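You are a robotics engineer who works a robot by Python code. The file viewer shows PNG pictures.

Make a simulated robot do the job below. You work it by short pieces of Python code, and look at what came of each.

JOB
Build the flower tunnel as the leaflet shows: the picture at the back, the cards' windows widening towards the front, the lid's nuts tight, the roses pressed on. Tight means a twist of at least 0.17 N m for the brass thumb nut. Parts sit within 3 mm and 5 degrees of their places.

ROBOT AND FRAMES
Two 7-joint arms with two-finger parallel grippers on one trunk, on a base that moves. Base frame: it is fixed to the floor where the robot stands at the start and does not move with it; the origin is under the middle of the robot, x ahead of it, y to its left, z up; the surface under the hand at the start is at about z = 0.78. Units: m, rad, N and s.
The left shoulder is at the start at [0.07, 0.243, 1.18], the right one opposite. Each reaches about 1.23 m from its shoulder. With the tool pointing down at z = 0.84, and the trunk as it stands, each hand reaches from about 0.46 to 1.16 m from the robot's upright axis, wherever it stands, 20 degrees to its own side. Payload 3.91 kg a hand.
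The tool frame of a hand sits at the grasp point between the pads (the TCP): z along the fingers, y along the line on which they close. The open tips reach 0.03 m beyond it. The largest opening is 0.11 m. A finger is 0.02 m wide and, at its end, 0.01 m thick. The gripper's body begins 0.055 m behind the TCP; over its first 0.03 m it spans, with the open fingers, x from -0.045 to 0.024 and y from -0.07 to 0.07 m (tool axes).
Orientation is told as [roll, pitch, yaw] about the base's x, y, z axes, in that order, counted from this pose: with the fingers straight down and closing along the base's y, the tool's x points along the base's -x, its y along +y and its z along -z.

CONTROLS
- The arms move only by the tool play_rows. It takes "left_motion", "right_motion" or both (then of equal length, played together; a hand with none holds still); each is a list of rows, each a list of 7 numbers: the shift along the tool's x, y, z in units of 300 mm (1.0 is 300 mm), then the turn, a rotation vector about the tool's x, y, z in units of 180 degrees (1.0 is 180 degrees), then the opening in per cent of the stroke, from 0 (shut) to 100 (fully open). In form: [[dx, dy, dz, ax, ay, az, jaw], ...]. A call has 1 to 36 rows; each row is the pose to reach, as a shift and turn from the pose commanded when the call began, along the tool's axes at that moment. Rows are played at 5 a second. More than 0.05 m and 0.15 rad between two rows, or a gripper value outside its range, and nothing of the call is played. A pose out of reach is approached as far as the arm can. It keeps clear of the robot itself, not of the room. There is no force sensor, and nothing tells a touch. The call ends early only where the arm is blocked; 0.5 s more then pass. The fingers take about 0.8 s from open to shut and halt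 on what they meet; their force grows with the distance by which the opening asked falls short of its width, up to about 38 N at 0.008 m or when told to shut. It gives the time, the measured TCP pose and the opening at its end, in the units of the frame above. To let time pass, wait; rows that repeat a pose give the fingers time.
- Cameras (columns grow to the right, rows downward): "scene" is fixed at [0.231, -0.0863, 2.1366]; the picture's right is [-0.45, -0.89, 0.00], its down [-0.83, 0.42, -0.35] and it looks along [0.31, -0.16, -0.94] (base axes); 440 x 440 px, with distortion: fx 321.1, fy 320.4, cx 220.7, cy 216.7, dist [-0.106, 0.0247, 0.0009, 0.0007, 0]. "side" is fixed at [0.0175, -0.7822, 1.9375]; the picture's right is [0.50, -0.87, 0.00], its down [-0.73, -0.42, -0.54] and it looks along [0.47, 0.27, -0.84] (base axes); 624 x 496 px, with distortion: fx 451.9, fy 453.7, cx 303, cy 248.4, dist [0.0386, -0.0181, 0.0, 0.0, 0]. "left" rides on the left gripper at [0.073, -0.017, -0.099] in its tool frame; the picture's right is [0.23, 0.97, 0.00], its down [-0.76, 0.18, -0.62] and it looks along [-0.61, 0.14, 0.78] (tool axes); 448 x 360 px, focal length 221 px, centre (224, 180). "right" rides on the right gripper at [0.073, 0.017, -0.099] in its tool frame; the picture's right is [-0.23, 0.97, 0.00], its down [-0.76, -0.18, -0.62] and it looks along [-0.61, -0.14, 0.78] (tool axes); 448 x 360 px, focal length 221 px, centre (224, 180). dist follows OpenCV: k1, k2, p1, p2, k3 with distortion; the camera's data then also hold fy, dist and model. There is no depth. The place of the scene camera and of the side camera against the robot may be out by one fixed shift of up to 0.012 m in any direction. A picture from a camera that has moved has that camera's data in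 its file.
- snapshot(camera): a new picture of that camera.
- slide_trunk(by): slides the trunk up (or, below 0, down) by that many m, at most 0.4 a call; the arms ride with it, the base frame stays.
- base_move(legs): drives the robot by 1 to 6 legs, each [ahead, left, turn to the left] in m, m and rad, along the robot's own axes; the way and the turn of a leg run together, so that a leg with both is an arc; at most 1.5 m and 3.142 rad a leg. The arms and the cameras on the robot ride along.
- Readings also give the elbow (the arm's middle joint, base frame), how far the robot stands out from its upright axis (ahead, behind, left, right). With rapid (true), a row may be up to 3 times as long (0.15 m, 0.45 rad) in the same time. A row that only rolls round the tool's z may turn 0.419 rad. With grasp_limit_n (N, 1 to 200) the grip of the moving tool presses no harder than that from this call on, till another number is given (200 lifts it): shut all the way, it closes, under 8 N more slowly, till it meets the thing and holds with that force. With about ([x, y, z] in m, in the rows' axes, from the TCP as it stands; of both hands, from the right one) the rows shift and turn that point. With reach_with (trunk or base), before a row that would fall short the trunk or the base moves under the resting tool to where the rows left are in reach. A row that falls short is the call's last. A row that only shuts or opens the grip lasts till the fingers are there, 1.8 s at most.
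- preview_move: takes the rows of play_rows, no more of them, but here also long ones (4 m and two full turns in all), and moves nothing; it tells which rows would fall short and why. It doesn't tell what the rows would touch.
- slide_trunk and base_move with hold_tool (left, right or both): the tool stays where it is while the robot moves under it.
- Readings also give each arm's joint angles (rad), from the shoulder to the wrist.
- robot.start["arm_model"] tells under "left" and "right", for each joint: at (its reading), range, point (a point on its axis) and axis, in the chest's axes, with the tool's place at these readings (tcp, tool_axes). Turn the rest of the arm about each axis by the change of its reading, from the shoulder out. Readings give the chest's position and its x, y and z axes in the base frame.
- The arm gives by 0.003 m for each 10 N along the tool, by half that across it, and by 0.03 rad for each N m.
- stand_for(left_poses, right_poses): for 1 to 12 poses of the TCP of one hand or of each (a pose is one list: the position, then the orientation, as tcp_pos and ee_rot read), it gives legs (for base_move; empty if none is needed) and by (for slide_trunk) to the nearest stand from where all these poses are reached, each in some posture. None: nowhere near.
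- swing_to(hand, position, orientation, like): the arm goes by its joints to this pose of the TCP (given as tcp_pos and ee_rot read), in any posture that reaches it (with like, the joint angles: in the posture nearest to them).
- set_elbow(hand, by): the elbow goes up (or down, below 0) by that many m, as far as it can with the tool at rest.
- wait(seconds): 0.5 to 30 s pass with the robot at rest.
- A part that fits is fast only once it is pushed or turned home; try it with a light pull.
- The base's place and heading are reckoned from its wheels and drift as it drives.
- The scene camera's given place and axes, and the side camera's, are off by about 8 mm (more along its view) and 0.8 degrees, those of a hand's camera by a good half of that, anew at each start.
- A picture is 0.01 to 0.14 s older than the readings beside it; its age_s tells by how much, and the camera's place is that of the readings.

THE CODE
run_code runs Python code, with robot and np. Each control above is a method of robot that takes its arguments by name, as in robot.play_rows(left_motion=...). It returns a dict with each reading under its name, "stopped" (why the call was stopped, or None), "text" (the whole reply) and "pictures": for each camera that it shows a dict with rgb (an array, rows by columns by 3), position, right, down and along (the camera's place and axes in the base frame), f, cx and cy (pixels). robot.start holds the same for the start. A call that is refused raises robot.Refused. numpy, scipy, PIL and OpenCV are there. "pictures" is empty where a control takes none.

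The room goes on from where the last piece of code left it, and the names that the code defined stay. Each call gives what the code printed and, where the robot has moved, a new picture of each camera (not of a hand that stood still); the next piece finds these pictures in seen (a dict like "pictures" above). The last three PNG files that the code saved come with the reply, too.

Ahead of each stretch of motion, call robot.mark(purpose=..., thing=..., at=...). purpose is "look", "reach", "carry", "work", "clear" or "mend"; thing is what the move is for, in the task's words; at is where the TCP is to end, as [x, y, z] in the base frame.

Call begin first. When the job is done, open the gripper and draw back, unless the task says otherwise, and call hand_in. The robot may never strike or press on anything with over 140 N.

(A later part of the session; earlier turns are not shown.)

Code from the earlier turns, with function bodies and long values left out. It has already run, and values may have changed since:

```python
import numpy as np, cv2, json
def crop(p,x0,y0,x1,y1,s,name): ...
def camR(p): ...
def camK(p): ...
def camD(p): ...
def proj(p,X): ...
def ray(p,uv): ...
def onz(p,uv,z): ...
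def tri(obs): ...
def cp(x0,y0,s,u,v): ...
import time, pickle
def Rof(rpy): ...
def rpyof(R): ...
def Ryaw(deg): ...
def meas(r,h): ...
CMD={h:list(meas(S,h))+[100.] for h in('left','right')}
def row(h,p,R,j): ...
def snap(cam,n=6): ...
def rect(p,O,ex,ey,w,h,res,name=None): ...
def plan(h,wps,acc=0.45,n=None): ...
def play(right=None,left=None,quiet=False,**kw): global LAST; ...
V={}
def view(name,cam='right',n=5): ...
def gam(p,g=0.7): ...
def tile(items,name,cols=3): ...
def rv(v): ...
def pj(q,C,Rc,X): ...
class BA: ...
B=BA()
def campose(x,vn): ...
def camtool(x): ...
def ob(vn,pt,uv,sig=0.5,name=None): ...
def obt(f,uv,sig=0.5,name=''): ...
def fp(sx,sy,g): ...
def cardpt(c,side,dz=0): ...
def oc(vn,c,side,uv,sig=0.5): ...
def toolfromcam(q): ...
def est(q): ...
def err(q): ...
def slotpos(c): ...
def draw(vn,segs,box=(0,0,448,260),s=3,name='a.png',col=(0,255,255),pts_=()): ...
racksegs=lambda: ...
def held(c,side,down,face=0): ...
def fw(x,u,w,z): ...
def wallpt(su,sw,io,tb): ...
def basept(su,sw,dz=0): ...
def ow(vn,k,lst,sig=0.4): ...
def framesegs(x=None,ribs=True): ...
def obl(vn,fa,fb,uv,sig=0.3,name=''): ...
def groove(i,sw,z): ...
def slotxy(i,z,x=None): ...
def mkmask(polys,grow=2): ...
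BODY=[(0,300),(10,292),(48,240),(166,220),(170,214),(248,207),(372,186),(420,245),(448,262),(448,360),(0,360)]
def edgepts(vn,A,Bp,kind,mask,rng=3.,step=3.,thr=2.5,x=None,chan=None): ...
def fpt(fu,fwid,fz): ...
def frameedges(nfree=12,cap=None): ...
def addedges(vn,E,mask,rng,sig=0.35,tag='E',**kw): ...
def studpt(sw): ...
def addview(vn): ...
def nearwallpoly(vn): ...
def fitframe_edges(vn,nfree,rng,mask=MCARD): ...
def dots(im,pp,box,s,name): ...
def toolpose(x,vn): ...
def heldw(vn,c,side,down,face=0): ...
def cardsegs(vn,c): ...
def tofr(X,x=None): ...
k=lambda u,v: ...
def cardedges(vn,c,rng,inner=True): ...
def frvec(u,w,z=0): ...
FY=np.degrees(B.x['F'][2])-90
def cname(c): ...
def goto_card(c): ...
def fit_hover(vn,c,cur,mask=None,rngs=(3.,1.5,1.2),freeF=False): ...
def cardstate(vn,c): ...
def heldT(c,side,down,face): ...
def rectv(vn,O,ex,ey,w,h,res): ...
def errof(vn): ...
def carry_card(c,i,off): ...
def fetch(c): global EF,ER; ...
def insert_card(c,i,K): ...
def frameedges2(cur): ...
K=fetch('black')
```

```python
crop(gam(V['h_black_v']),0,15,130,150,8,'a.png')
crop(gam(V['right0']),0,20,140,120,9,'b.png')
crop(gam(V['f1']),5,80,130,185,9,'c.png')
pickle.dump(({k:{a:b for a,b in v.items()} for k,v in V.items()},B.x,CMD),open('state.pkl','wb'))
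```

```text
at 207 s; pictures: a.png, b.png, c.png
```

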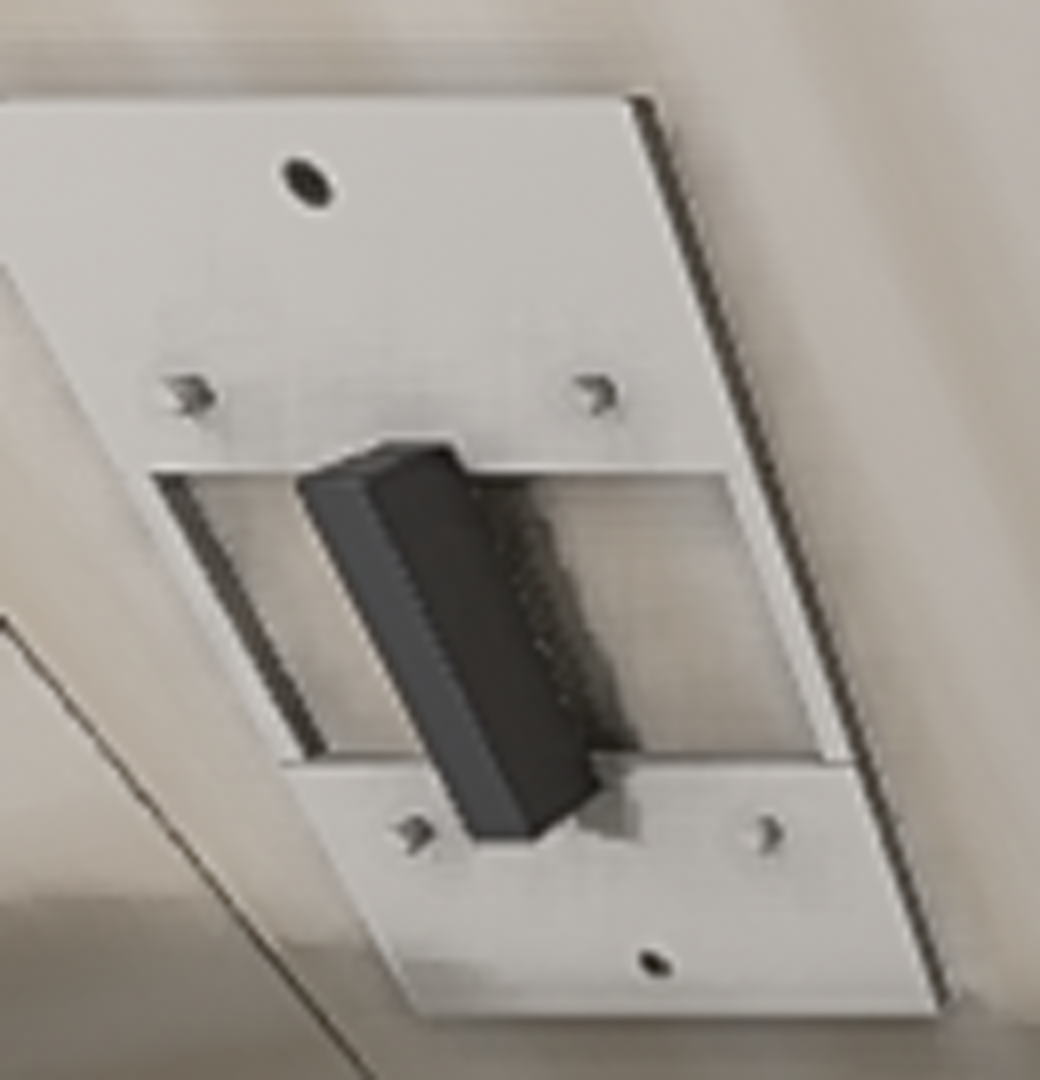

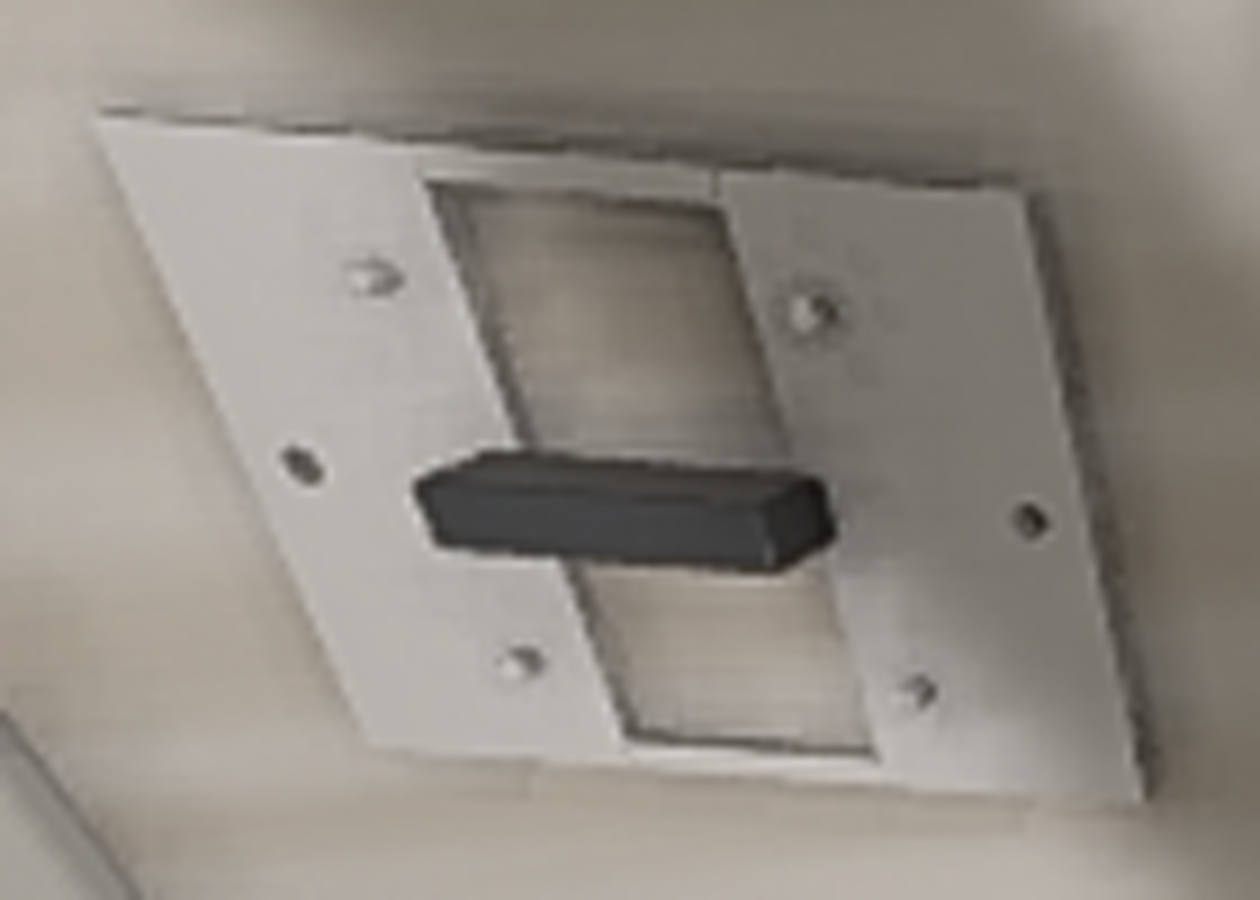

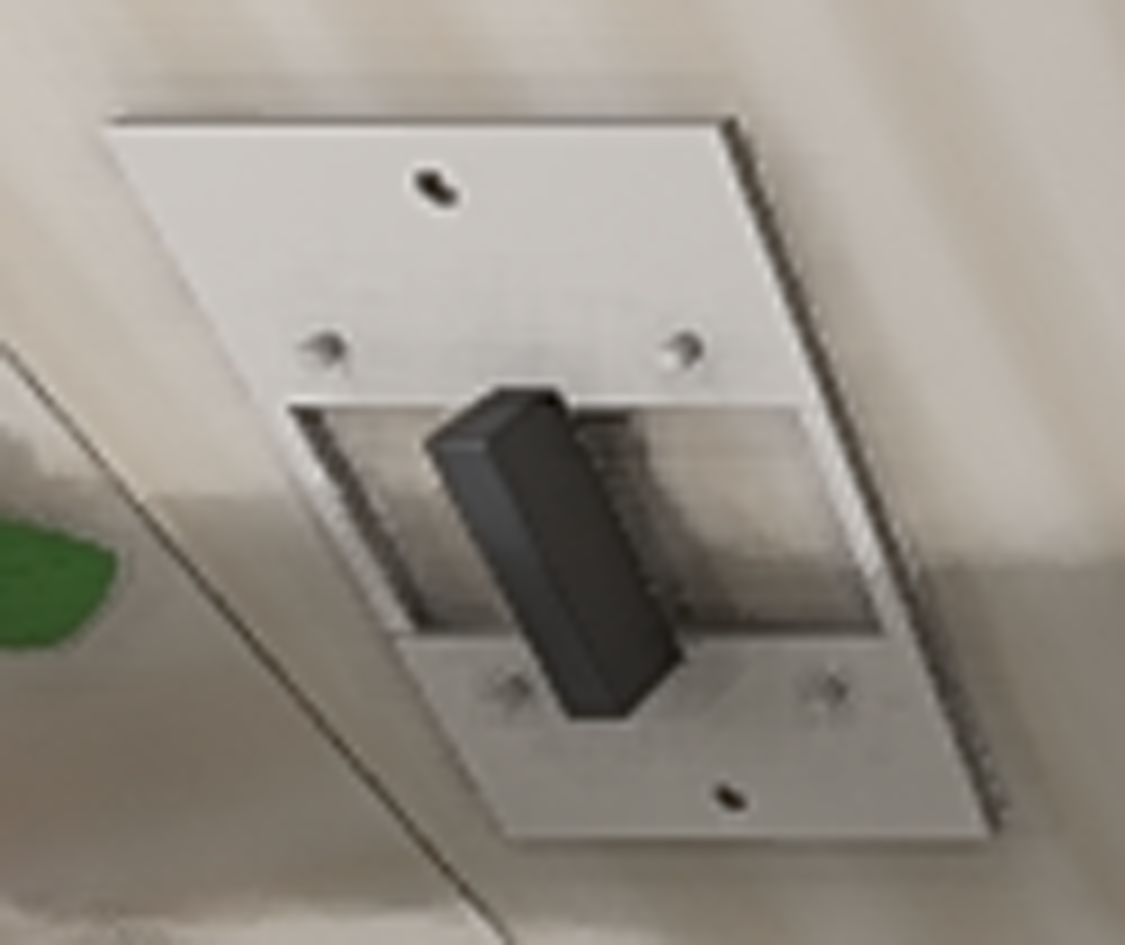

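```python
B.par('Lp',[0.46,-0.89,np.radians(-17.5),0.787])
B.par('Ld',[0.06,0.087,0.074,0.006,0.035,0.025,0.035,0.04,0.006]) # half depth, half width, hole w, handle half t, handle half len, handle h, peg u, peg w, peg h
def lidloc(kind,su,sw):
    def f(x):
        d=x['Ld']
        return np.array({'c':[su*d[0],sw*d[1],0],'hole':[0,sw*d[2],0],'ht':[su*d[3],sw*d[4],d[5]],'hb':[su*d[3],sw*d[4],0],'pt':[su*d[6],sw*d[7],d[8]],'pb':[su*d[6],sw*d[7],0]}[kind])
    return f
def lidw(kind,su,sw,key='Lp'):
    f=lidloc(kind,su,sw)
    def g(x): p=x[key];return np.array([p[0],p[1],p[3]])+rv([0,0,p[2]])@f(x)
    return g
def ol(vn,k,lst,sig=0.4,key='Lp'):
    for a,uv in lst: ob(vn,lidw(*a,key=key),k(*uv),sig*(2 if a[0][0]=='p' else 1),name='lid'+str(a))
ol('h_black_v',lambda u,v:cp(0,15,8,u,v),[(('c',1,1),(626,97)),(('c',1,-1),(938,1014)),(('c',-1,-1),(425,1017)),(('hole',0,1),(307,183)),(('hole',0,-1),(655,963)),(('ht',-1,1),(296,484)),(('ht',1,1),(362,484)),(('ht',1,-1),(527,839)),(('ht',-1,-1),(472,839)),(('hb',1,1),(448,443)),(('hb',1,-1),(602,787)),(('pt',-1,1),(176,405)),(('pt',1,1),(585,402)),(('pt',-1,-1),(403,842)),(('pt',1,-1),(755,841)),(('pb',-1,1),(198,393)),(('pb',1,1),(600,392)),(('pb',-1,-1),(420,829)),(('pb',1,-1),(768,830))])
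ol('right0',lambda u,v:cp(0,20,9,u,v),[(('c',-1,1),(1022,190)),(('c',-1,-1),(92,113)),(('c',1,1),(1141,800)),(('c',1,-1),(375,745)),(('hole',0,1),(1030,521)),(('hole',0,-1),(302,465)),(('ht',-1,1),(762,505)),(('ht',-1,-1),(415,487)),(('ht',1,1),(778,574)),(('ht',1,-1),(437,546))])
ol('f1',lambda u,v:cp(5,80,9,u,v),[(('c',-1,1),(103,128)),(('c',1,1),(718,124)),(('c',1,-1),(990,838)),(('c',-1,-1),(510,837)),(('hole',0,1),(435,188)),(('hole',0,-1),(730,797)),(('ht',-1,1),(425,443)),(('ht',1,1),(483,443)),(('ht',1,-1),(622,717)),(('ht',-1,-1),(570,717))])
B.obs=[o for o in B.obs if not o[0].endswith((':lidFL',':lidFR'))]
for n in('lidFL','lidFR'): B.x.pop(n,None)
ob('h_black_v',studpt(-1),cp(40,0,4,934,568),1.,name='x') if False else None
t=time.time();B.solve();print(time.time()-t)
B.show('m_right','F','Fd','stud','Lp','Ld','nutR','cardH','fing')
def lidsegs(key='Lp',x=None):
    x=x or B.x;S_=[]
    for kind in('c','ht'):
        c=[lidw(kind,*a,key=key)(x) for a in((1,1),(1,-1),(-1,-1),(-1,1))];S_+=[(c[i],c[(i+1)%4]) for i in range(4)]
    for a in((1,1),(1,-1),(-1,-1),(-1,1)): S_.append((lidw('pb',*a,key=key)(x),lidw('pt',*a,key=key)(x)))
    return S_
draw('h_black_v',lidsegs(),box=(0,15,130,150),s=7,pts_=[lidw('hole',0,s_)(B.x) for s_ in(1,-1)]);
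```

```text
it 5 rms 0.35 n 3655
  big tool:Lf [0.6 2.9]
  big h_black_v:lid('c', -1, -1) [-2.6 -1.2]
23.51037573814392
m_right [ 0.00238  0.00702 -0.0074   0.00541  0.00132 -0.00397] +- [0.00121 0.00096 0.00105 0.00018 0.00037 0.00074]
F [ 0.75814 -0.9386  -0.07353] +- [0.00027 0.00044 0.00126]
Fd [0.05979 0.08108 0.06844 0.05927 0.90292 0.79231 0.06931 0.09483 0.00902] +- [0.00015 0.00021 0.00018 0.0002  0.00081 0.00104 0.00022 0.00026 0.00002]
stud [0.07409 0.92036] +- [0.00033 0.00136]
Lp [ 0.45982 -0.89308 -0.31149  0.78676] +- [0.00084 0.00061 0.00222 0.00129]
Ld [0.0595  0.08568 0.07375 0.00563 0.03268 0.0273  0.03688 0.04151 0.0062 ] +- [0.00026 0.00031 0.00033 0.00018 0.00019 0.0004  0.00046 0.00041 0.00099]
nutR [ 0.64886 -0.89061  0.79142] +- [0.00077 0.00061 0.00161]
cardH [0.11002] +- [0.00045]
fing [0.00966 0.03017 0.00069] +- [0.0002  0.00045 0.00022]
at 207 s; pictures: a.png
```

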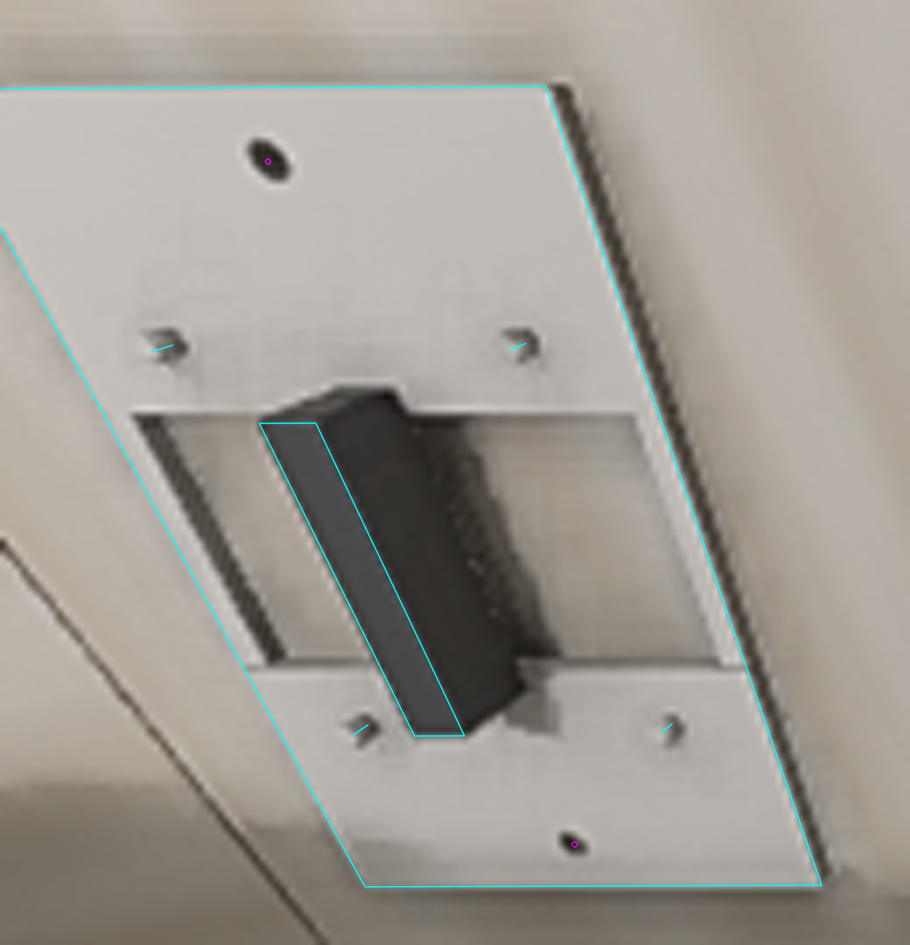

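```python
LY=np.degrees(B.x['Lp'][2])-90
g=np.array([B.x['Lp'][0],B.x['Lp'][1],B.x['Lp'][3]+0.034])+Ryaw(LY)[:,0]*0.005
robot.mark(purpose='reach',thing='lid',at=list(map(float,g)))
e=np.array([-0.002,0.001,0.002]);t=g-e;p0=CMD['right'][0]
s=plan('right',[dict(p=p0+[0,0,0.03],r=0.025,v=0.15),dict(p=t+[0.01,0,0.115],yaw=LY,r=0.07,j=32,ja=0.2),dict(p=t+[0,0,0.035],v=0.16),dict(p=t,v=0.07)])
r=play(right=s)
q=view('lid1',n=5);addview('lid1');p,R=est(q);print((p-g)*1e3,np.degrees(rpyof(R))-[0,0,LY])
draw('lid1',lidsegs(),box=(40,0,340,230),s=4,pts_=[lidw('hole',0,s_)(B.x) for s_ in(1,-1)]);
view('side3','side',6);crop(gam(V['side3']),425,225,545,345,8,'b.png')
```

```text
right rows 13 t 209.6 pos [ 0.4595 -0.8876  0.8194] err mm [-3.9  1.7  0.6] roterr deg [-0.18  0.18  0.3 ] gap 0.0359 q [1.211, 1.765, -1.613, 1.625, -1.522, 1.169, -1.414] elbow [0.0048, -0.7811, 1.2054] chest [0.0037, -0.0007, 1.1815]
[-1.694   0.9723 -1.1511] [-0.0602 -0.1585  0.2093]
at 210 s; pictures: scene, right, side, a.png, b.png
```

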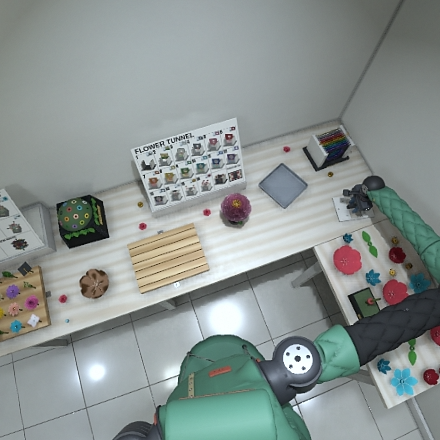

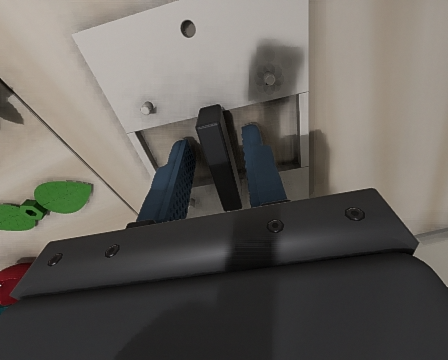

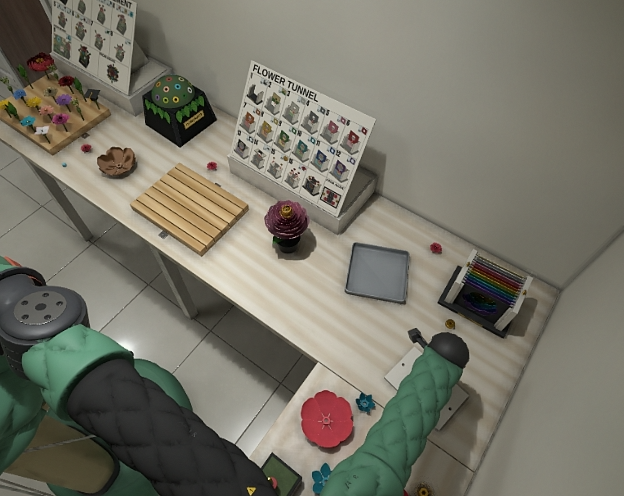

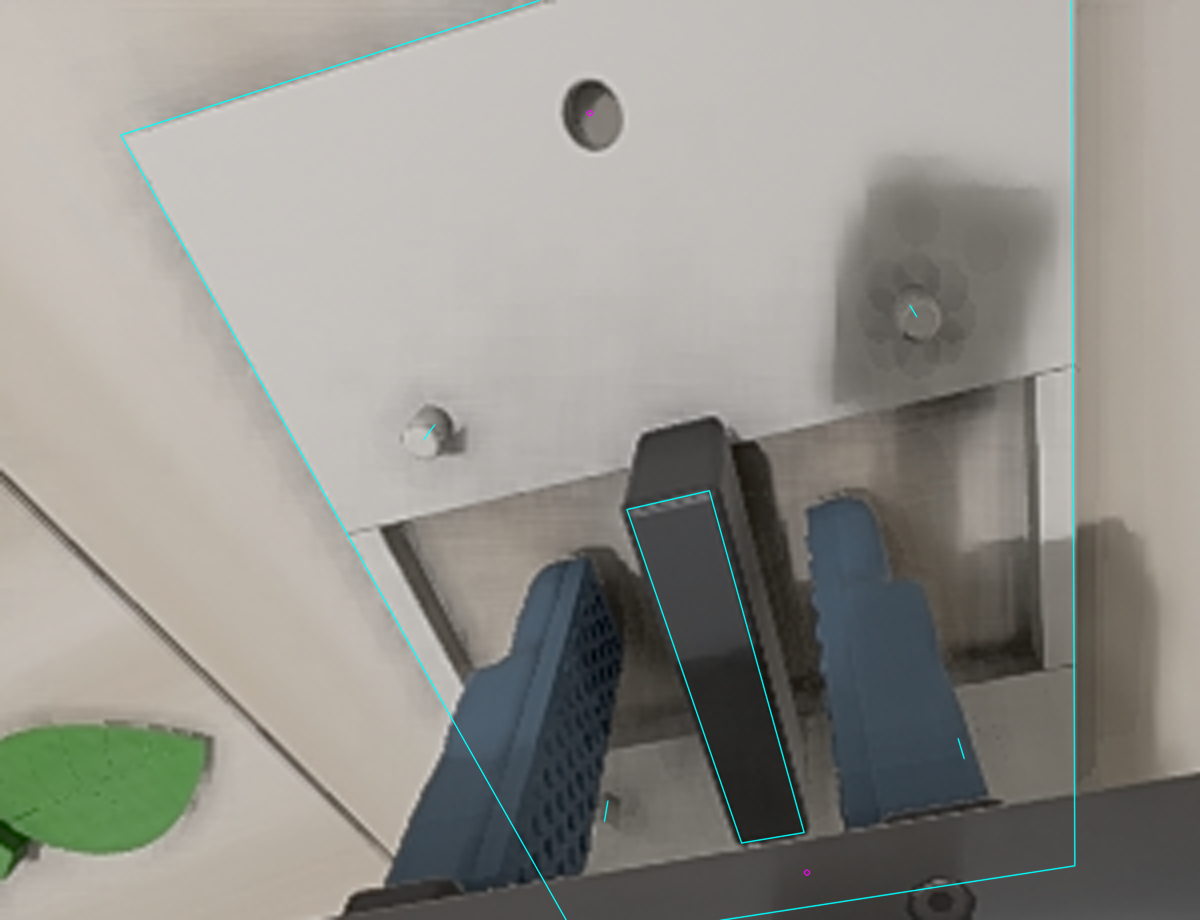

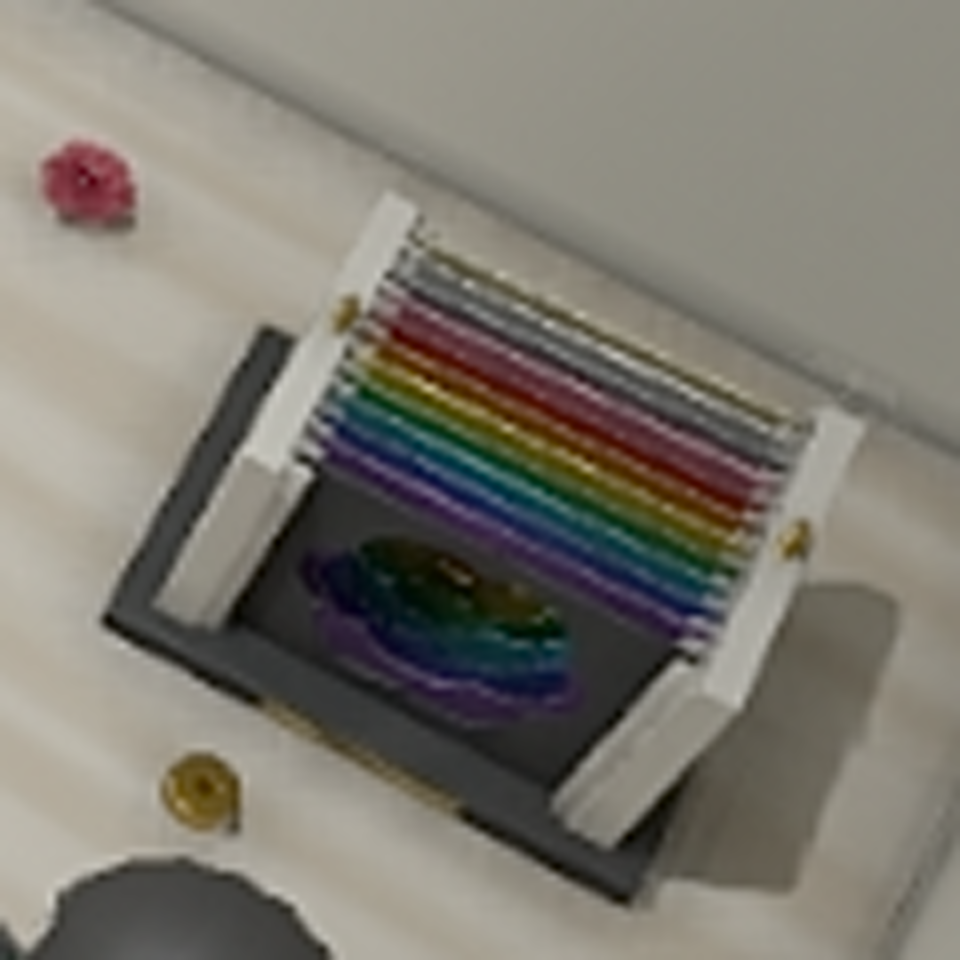

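```python
k=lambda u,v:cp(40,0,4,u,v)
ol('lid1',k,[(('hole',0,1),(593,114)),(('c',-1,1),(124,138)),(('ht',-1,1),(624,510)),(('ht',1,1),(712,492))],0.4)
for a,uv in[(('pt',-1,1),(422,438)),(('pb',-1,1),(435,426)),(('pt',1,1),(920,318))]: ob('lid1',lidw(*a),k(*uv),0.4,name='peg'+str(a))
B.solve(free=['n_lid1','Lp','Ld'],obs=[o for o in B.obs if 'lid' in o[0]]);B.show('Lp','Ld','n_lid1')
p,R=toolpose(B.x,'lid1');lc=np.array([B.x['Lp'][0],B.x['Lp'][1],B.x['Lp'][3]]);rel=R.T@(lc-p);print('lid centre in tool',rel*1e3)
zt=B.x['Fd'][4]
tgt=fw(B.x,0,0,zt+0.0175+0.007+0.005+rel[2])-Ryaw(FY)[:,0]*rel[0]
robot.mark(purpose='carry',thing='lid',at=list(map(float,tgt-[0,0,0.0245])))
p0,R0_,j0=CMD['right'];p0=p0+R[:,1]*rel[1]*0.9;keep=CMD['right'];CMD['right']=[p0,R0_,0.]
t=tgt-np.array([-0.002,0.0015,0.002])
s=plan('right',[dict(p=p0+[0,0,0.015],v=0.07),dict(p=p0+[0.03,-0.005,0.185],r=0.06,v=0.2,yaw=LY+4),dict(p=t+[0,0,0.03],yaw=FY,r=0.022,v=0.2),dict(p=t,v=0.06)])
CMD['right']=keep
print(min(x[0][2] for x in s if x[0][0]>0.62))
r=play(right=[(p0,R0_,j0),(p0,R0_,0.)]+s)
q=view('lid2',n=8);addview('lid2');print(tgt,est(q)[0])
crop(gam(q),40,0,360,230,4,'a.png')
draw('lid2',framesegs(ribs=False),box=(40,0,360,230),s=4,name='b.png',pts_=[studpt(1)(B.x),B.x['nutR']]);
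```

```text
it 4 rms 0.69 n 92
  big h_black_v:lid('c', -1, -1) [-2.8 -1.4]
Lp [ 0.45981 -0.89308 -0.31198  0.78676] +- [0.00018 0.00012 0.00152 0.0003 ]
Ld [0.0595  0.08555 0.07379 0.00582 0.03273 0.0273  0.03715 0.0416  0.00611] +- [0.00019 0.00019 0.00019 0.00012 0.00016 0.00034 0.00019 0.00021 0.00056]
n_lid1 [ 0.00068  0.00057  0.00075 -0.00001  0.00024  0.00001] +- [0.0019  0.00185 0.00172 0.00031 0.0003  0.00047]
lid centre in tool [-5.8231  1.9702 32.9823]
0.9634048593224556
right rows 18 t 214.2 pos [ 0.7584 -0.933   0.9658] err mm [-2.2  1.3  2.4] roterr deg [-0.1   0.18  0.13] gap 0.0135 q [1.389, 1.211, -1.307, 0.895, -1.681, 1.599, -1.826] elbow [0.2953, -0.7371, 1.1507] chest [0.0063, -0.0005, 1.1793]
[ 0.7586 -0.9328  0.9654] [ 0.7597 -0.9329  0.9659]
at 214 s; pictures: scene, right, side, a.png, b.png
```

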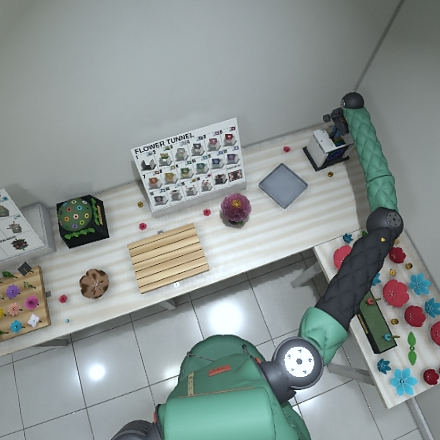

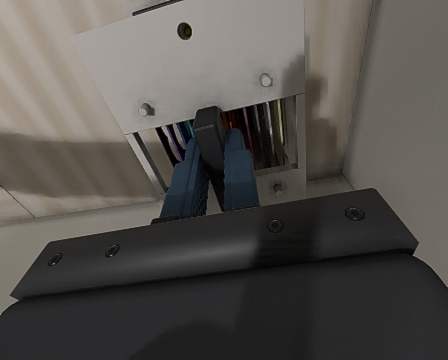

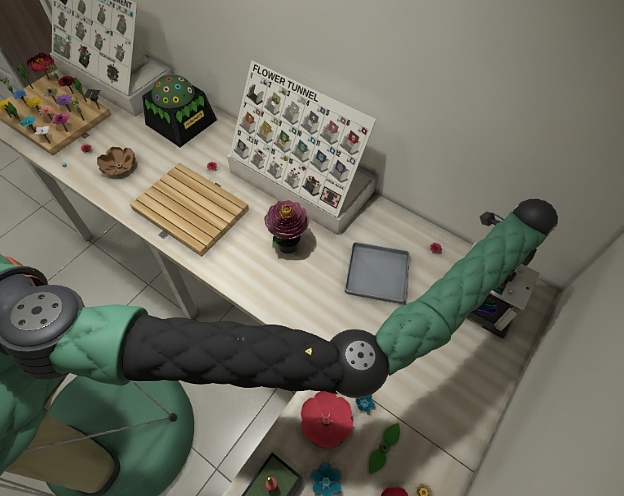

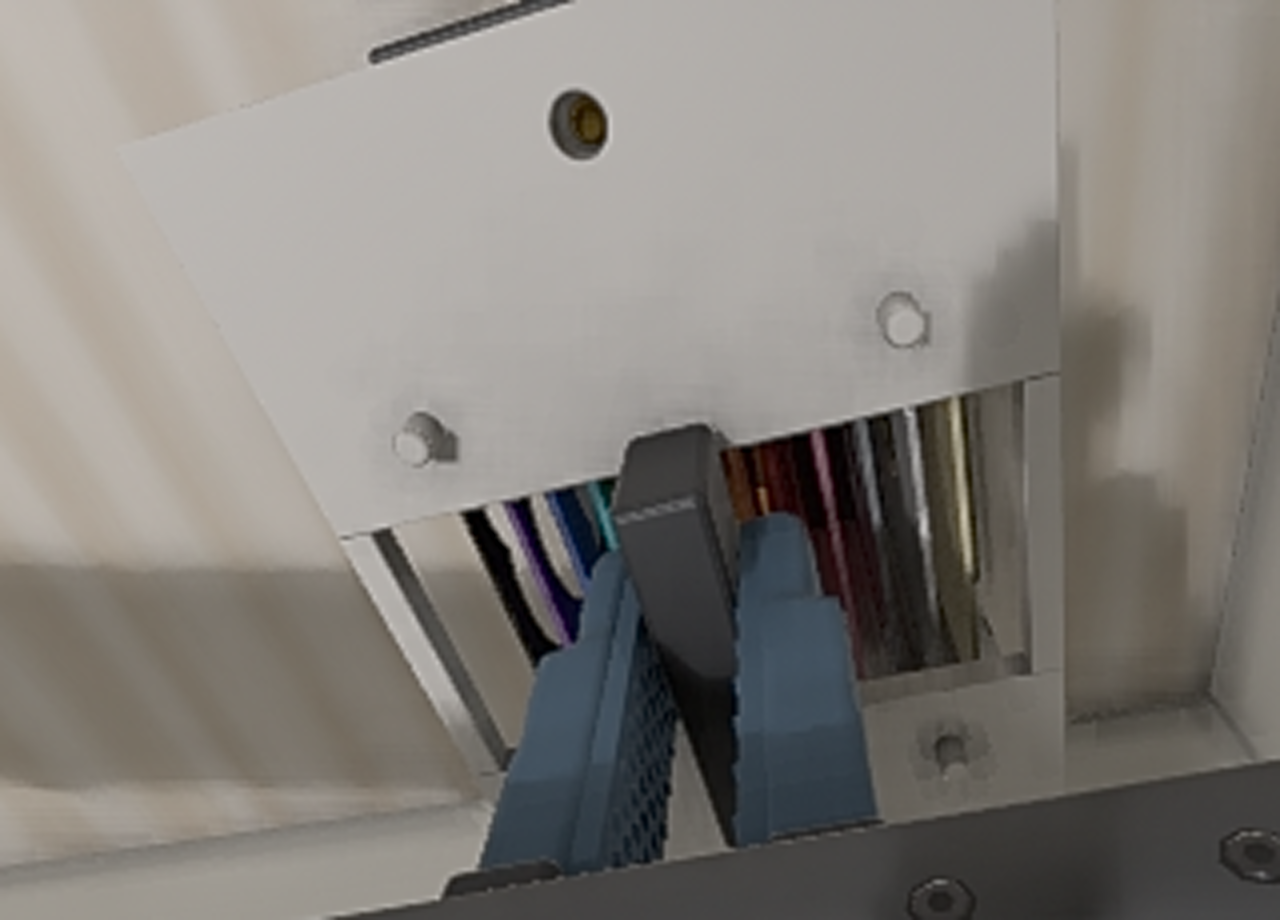

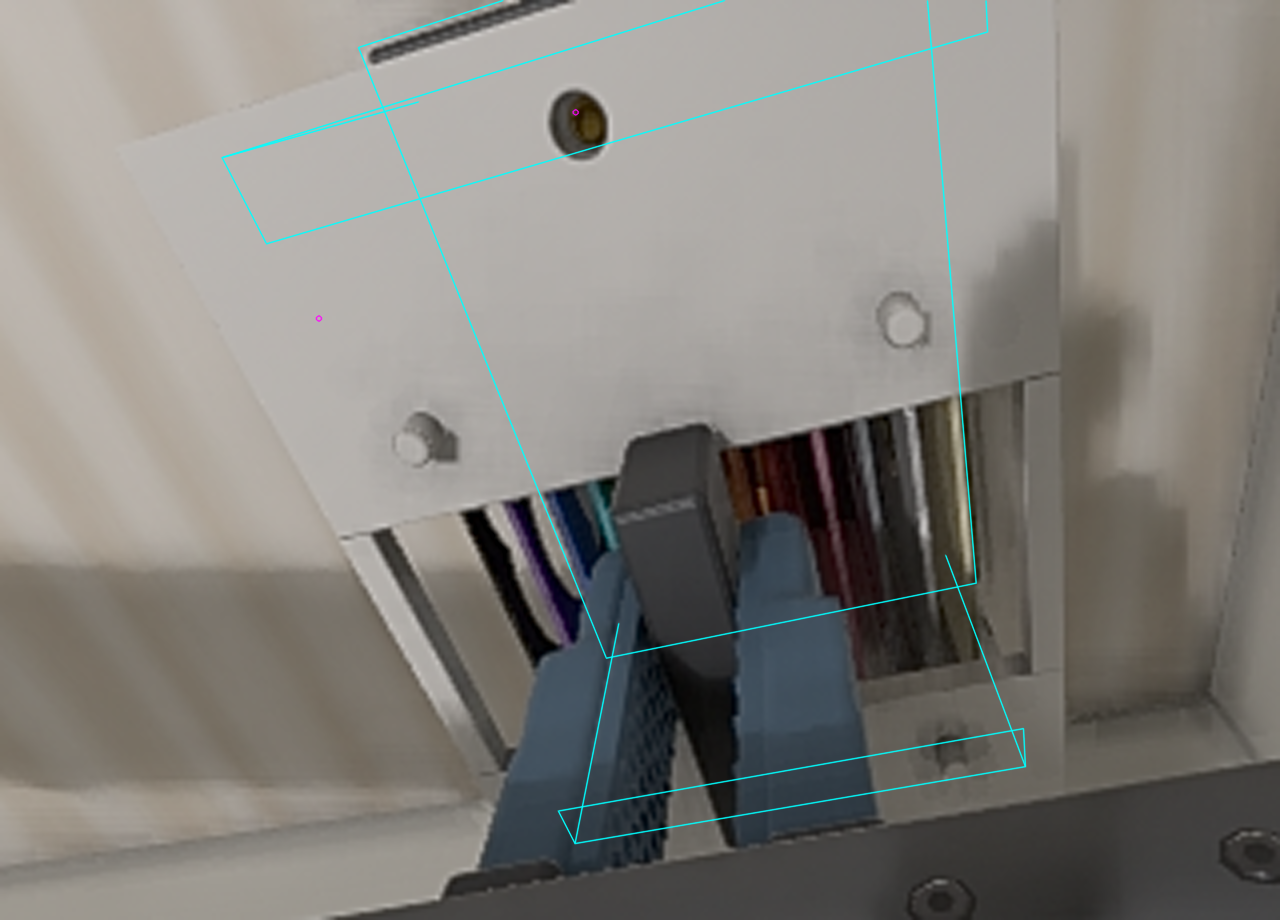

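```python
q=V['lid2']
tile([(gam(q,0.55),185,31,14,18),(gam(q),140,12,14,18),(gam(q),144,109,14,18),(gam(q),265,80,14,18),(gam(q),277,188,14,18),(gam(q),72,38,14,18)],'a.png')
print(toolfromcam(q)[0],np.degrees(rpyof(toolfromcam(q)[1])),q['tcp'],np.degrees(rpyof(q['Rt'])))
```

```text
[ 0.7605 -0.9329  0.966 ] [ -0.0931  -0.0718 -94.1026] [ 0.7584 -0.933   0.9658] [ -0.1719  -0.1146 -94.0797]
at 214 s; pictures: a.png
```

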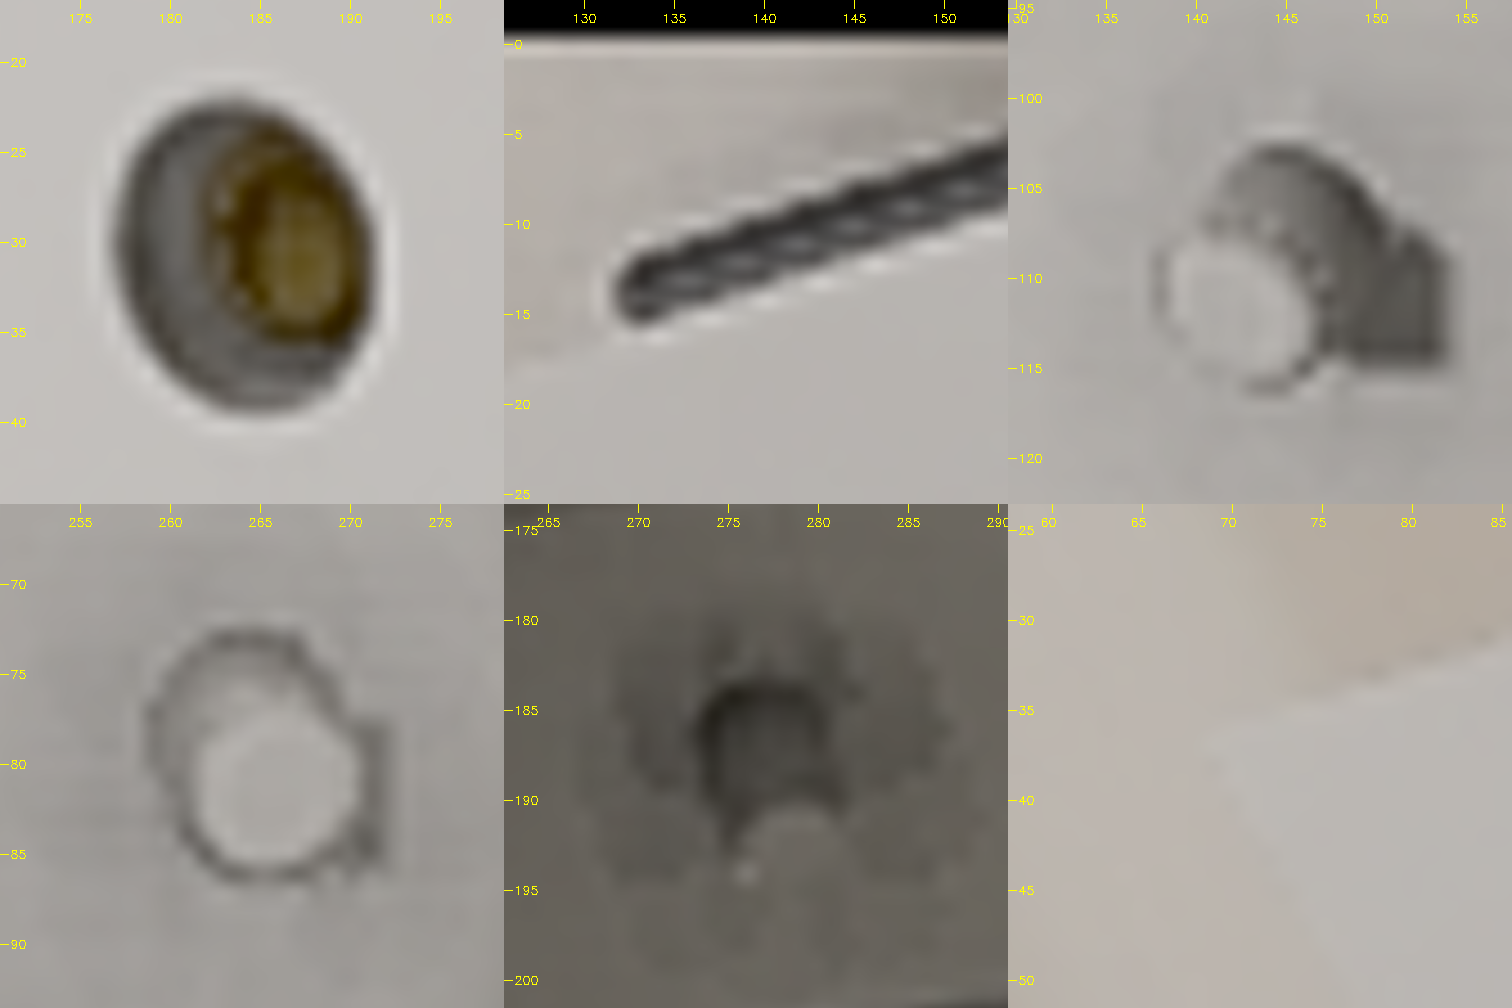

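```python
B.par('Lh',[-0.0058,0,0.033,0,0,0],[0.002,0.001,0.001,0.004,0.004,0.006])
RL=np.array([[0,1,0],[1,0,0],[0,0,-1.]])  # lid axes (u,w,z) in the tool
def lidtool(f): return lambda x:x['Lh'][:3]+rv(x['Lh'][3:])@RL@f(x)
def lidheld(vn,f):
    def g(x): p,R=toolpose(x,vn);return p+R@lidtool(f)(x)
    return g
MLID=mkmask([BODY,[(158,222),(172,163),(186,160),(188,138),(194,126),(196,110),(218,104),(226,128),(241,127),(250,148),(261,208)]],1)
def fit_lid(vn,stud_uv,first=False):
    B.obs=[o for o in B.obs if not o[0].startswith(vn+':')];addview(vn)
    if stud_uv is not None: ob(vn,studpt(1),stud_uv,0.4,name='stud')
    if first:
        for a,uv in[(('hole',0,1),(184.2,30.7)),(('pt',-1,1),(142.4,111.9)),(('pt',1,1),(265.9,81.5)),(('pt',1,-1),(278.7,193.2)),(('c',-1,1),(68.6,37.0))]:
            obt(lidtool(lidloc(*a)),uv,0.25 if a[0]=='hole' else 0.5,name='lidh'+str(a))
        p,R=toolpose(B.x,vn)
        for n,a,b in[('fr',('c',-1,1),('c',-1,-1)),('bk',('c',1,1),('c',1,-1)),('nr',('c',-1,1),('c',1,1))]:
            fa,fb=lidtool(lidloc(*a)),lidtool(lidloc(*b));u=edgepts(vn,p+R@fa(B.x),p+R@fb(B.x),'s',MLID,2.,thr=4)
            def f(x,fa=fa,fb=fb,u=u):
                a,b=pj(V[vn],*camtool(x),np.array([fa(x),fb(x)]));d=(b-a)/np.linalg.norm(b-a)
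                return ((u[:,0]-a[0])*d[1]-(u[:,1]-a[1])*d[0])/(0.35*max(1,len(u)/3)**.5)
            if len(u): B.obs.append(('tool:lidh'+n,f))
    return
fit_lid('lid2',(187.3,30.3),True)
ob('lid2',basept(-1,1),(131.7,12.9),0.5,name='basecorner')
def lidsolve(vn): B.solve(free=['n_'+vn,'Lh'],obs=[o for o in B.obs if o[0].startswith((vn+':','tool:lidh'))])
lidsolve('lid2')
def lidwin(vn):
    f=lambda u,w:lidheld(vn,lambda x:np.array([u,w,0]))(B.x)
    return ~mkmask([pj(V[vn],*campose(B.x,vn),np.array([f(-0.05,0.025),f(0.05,0.025),f(0.05,-0.025),f(-0.05,-0.025)]))],0)|MLID
def lidframe(vn,rng):
    zt_=lambda d:d[4]-0.0005
    E=[(f'top{i}',fpt(lambda d,i=i:(i-5.5)*d[8],lambda d:-0.06,zt_),fpt(lambda d,i=i:(i-5.5)*d[8],lambda d:0.03,zt_),'bright') for i in(3,6,7,8,9,10,11)]
    a=addedges(vn,E,lidwin(vn),rng,tag='Et',sig=0.5)
    b=addedges(vn,[e for e in frameedges(12) if e[0]=='bl'],None,1.0,tag='Eb',sig=0.5)
    return np.vstack([a.reshape(-1,2),b.reshape(-1,2)])
for rng in(2.,1.3):
    pp=lidframe('lid2',rng);lidsolve('lid2')
B.show('n_lid2','Lh');print({k_:v.round(1) for k_,v in B.res.items() if len(v)<=2})
def lidstate(vn):
    K=np.array([tofr(lidheld(vn,lidloc(*a))(B.x)) for a in(('hole',0,1),('hole',0,-1),('c',1,1),('c',-1,1))]);print(K*1e3);return K
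K=lidstate('lid2')
c_=[lidheld('lid2',lidloc('c',*a))(B.x) for a in((1,1),(1,-1),(-1,-1),(-1,1))]
box=(40,0,360,230);dots(draw('lid2',framesegs(ribs=False)+[(c_[i],c_[(i+1)%4]) for i in range(4)],box=box,s=4,name=None,pts_=[studpt(1)(B.x)]),pp,box,4,'a.png')
```

```text
it 5 rms 0.43 n 144
  big tool:lidh('pt', 1, -1) [-0.2 -4.4]
it 4 rms 0.46 n 222
  big tool:lidh('pt', 1, -1) [-0.2 -4.4]
it 1 rms 0.45 n 220
  big tool:lidh('pt', 1, -1) [-0.2 -4.4]
n_lid2 [-0.00061  0.00115  0.00054 -0.00114  0.00169  0.00049] +- [0.00144 0.00169 0.00164 0.00031 0.00032 0.00058]
Lh [-0.00647 -0.00007  0.03267 -0.00254 -0.00348  0.00332] +- [0.00007 0.00011 0.00022 0.00316 0.00319 0.00152]
{'lid2:stud': array([-1. , -0.9]), "tool:lidh('hole', 0, 1)": array([-0.3,  0.8]), "tool:lidh('pt', -1, 1)": array([ 0.7, -0.8]), "tool:lidh('pt', 1, 1)": array([ 0. , -0.8]), "tool:lidh('pt', 1, -1)": array([-0.2, -4.4]), "tool:lidh('c', -1, 1)": array([-0.9, -0.9]), 'lid2:basecorner': array([-0.5, -0.7]), 'lid2:LEttop3': array([-0.6])}
[[  0.5617  74.6492  30.603 ]
 [  0.4349 -72.9224  31.4033]
 [ 60.067   86.3596  30.5284]
 [-58.9234  86.459   30.5499]]
at 214 s; pictures: a.png
```

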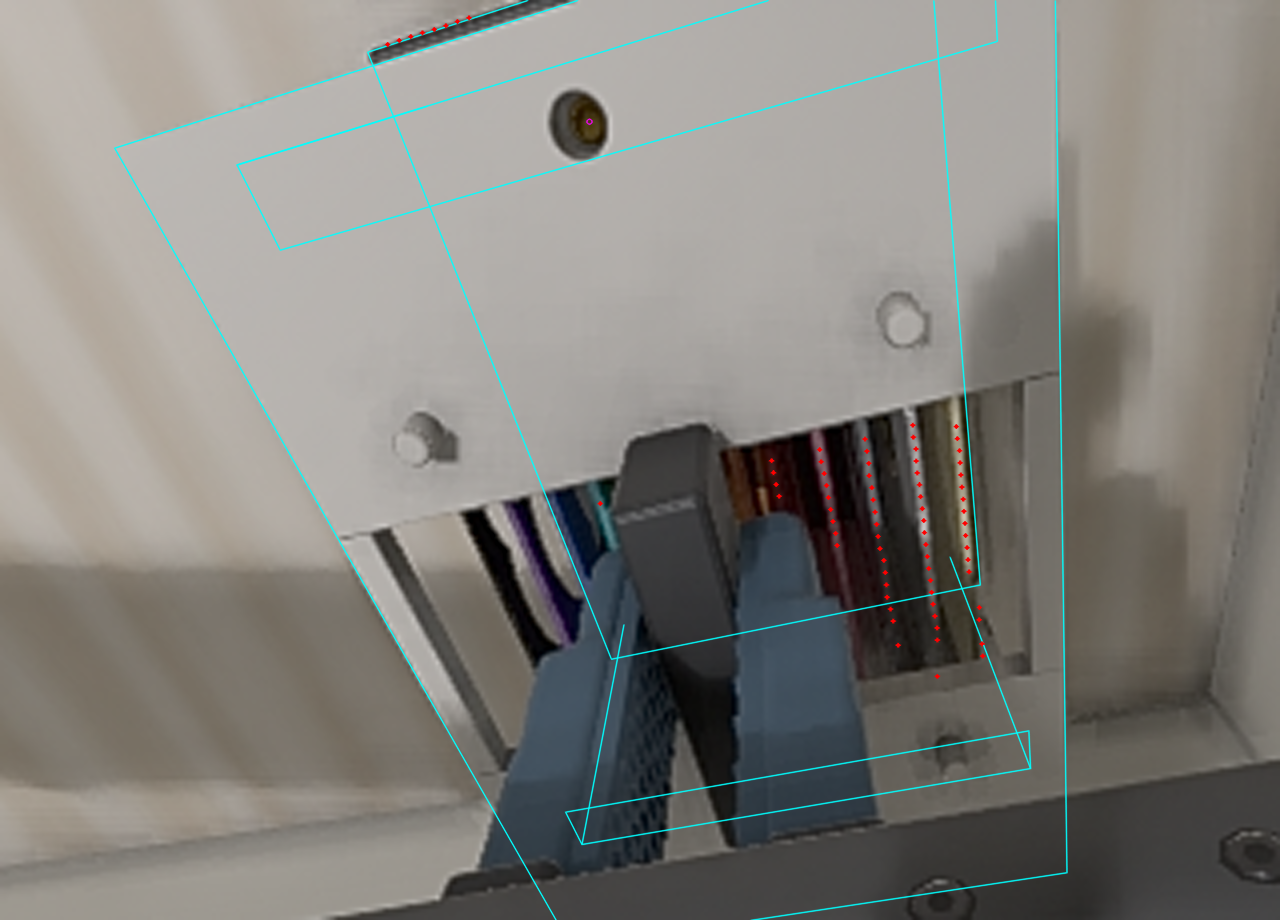

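```python
p0=CMD['right'][0]+frvec(-0.0004,-0.0007)
r=play(right=plan('right',[dict(p=p0+[0,0,-0.004],v=0.02),dict(p=p0+[0,0,-0.014],v=0.02)]))
q=view('lid3',n=6);addview('lid3');print(est(q)[0])
crop(gam(q),40,0,360,230,4,'a.png')
tile([(gam(q,0.55),185,31,14,18)],'b.png',cols=1)
view('side4','side',4);crop(gam(V['side4']),470,250,550,345,8,'c.png')
```

```text
right rows 4 t 215.3 pos [ 0.7576 -0.9338  0.9505] err mm [-2.5  1.2  1.1] roterr deg [-0.1   0.18  0.13] gap 0.0135 q [1.368, 1.211, -1.307, 0.892, -1.674, 1.58, -1.829] elbow [0.2915, -0.7358, 1.1425] chest [0.0063, -0.0004, 1.1793]
[ 0.7581 -0.9335  0.9504]
at 215 s; pictures: scene, right, side, a.png, b.png, c.png
```

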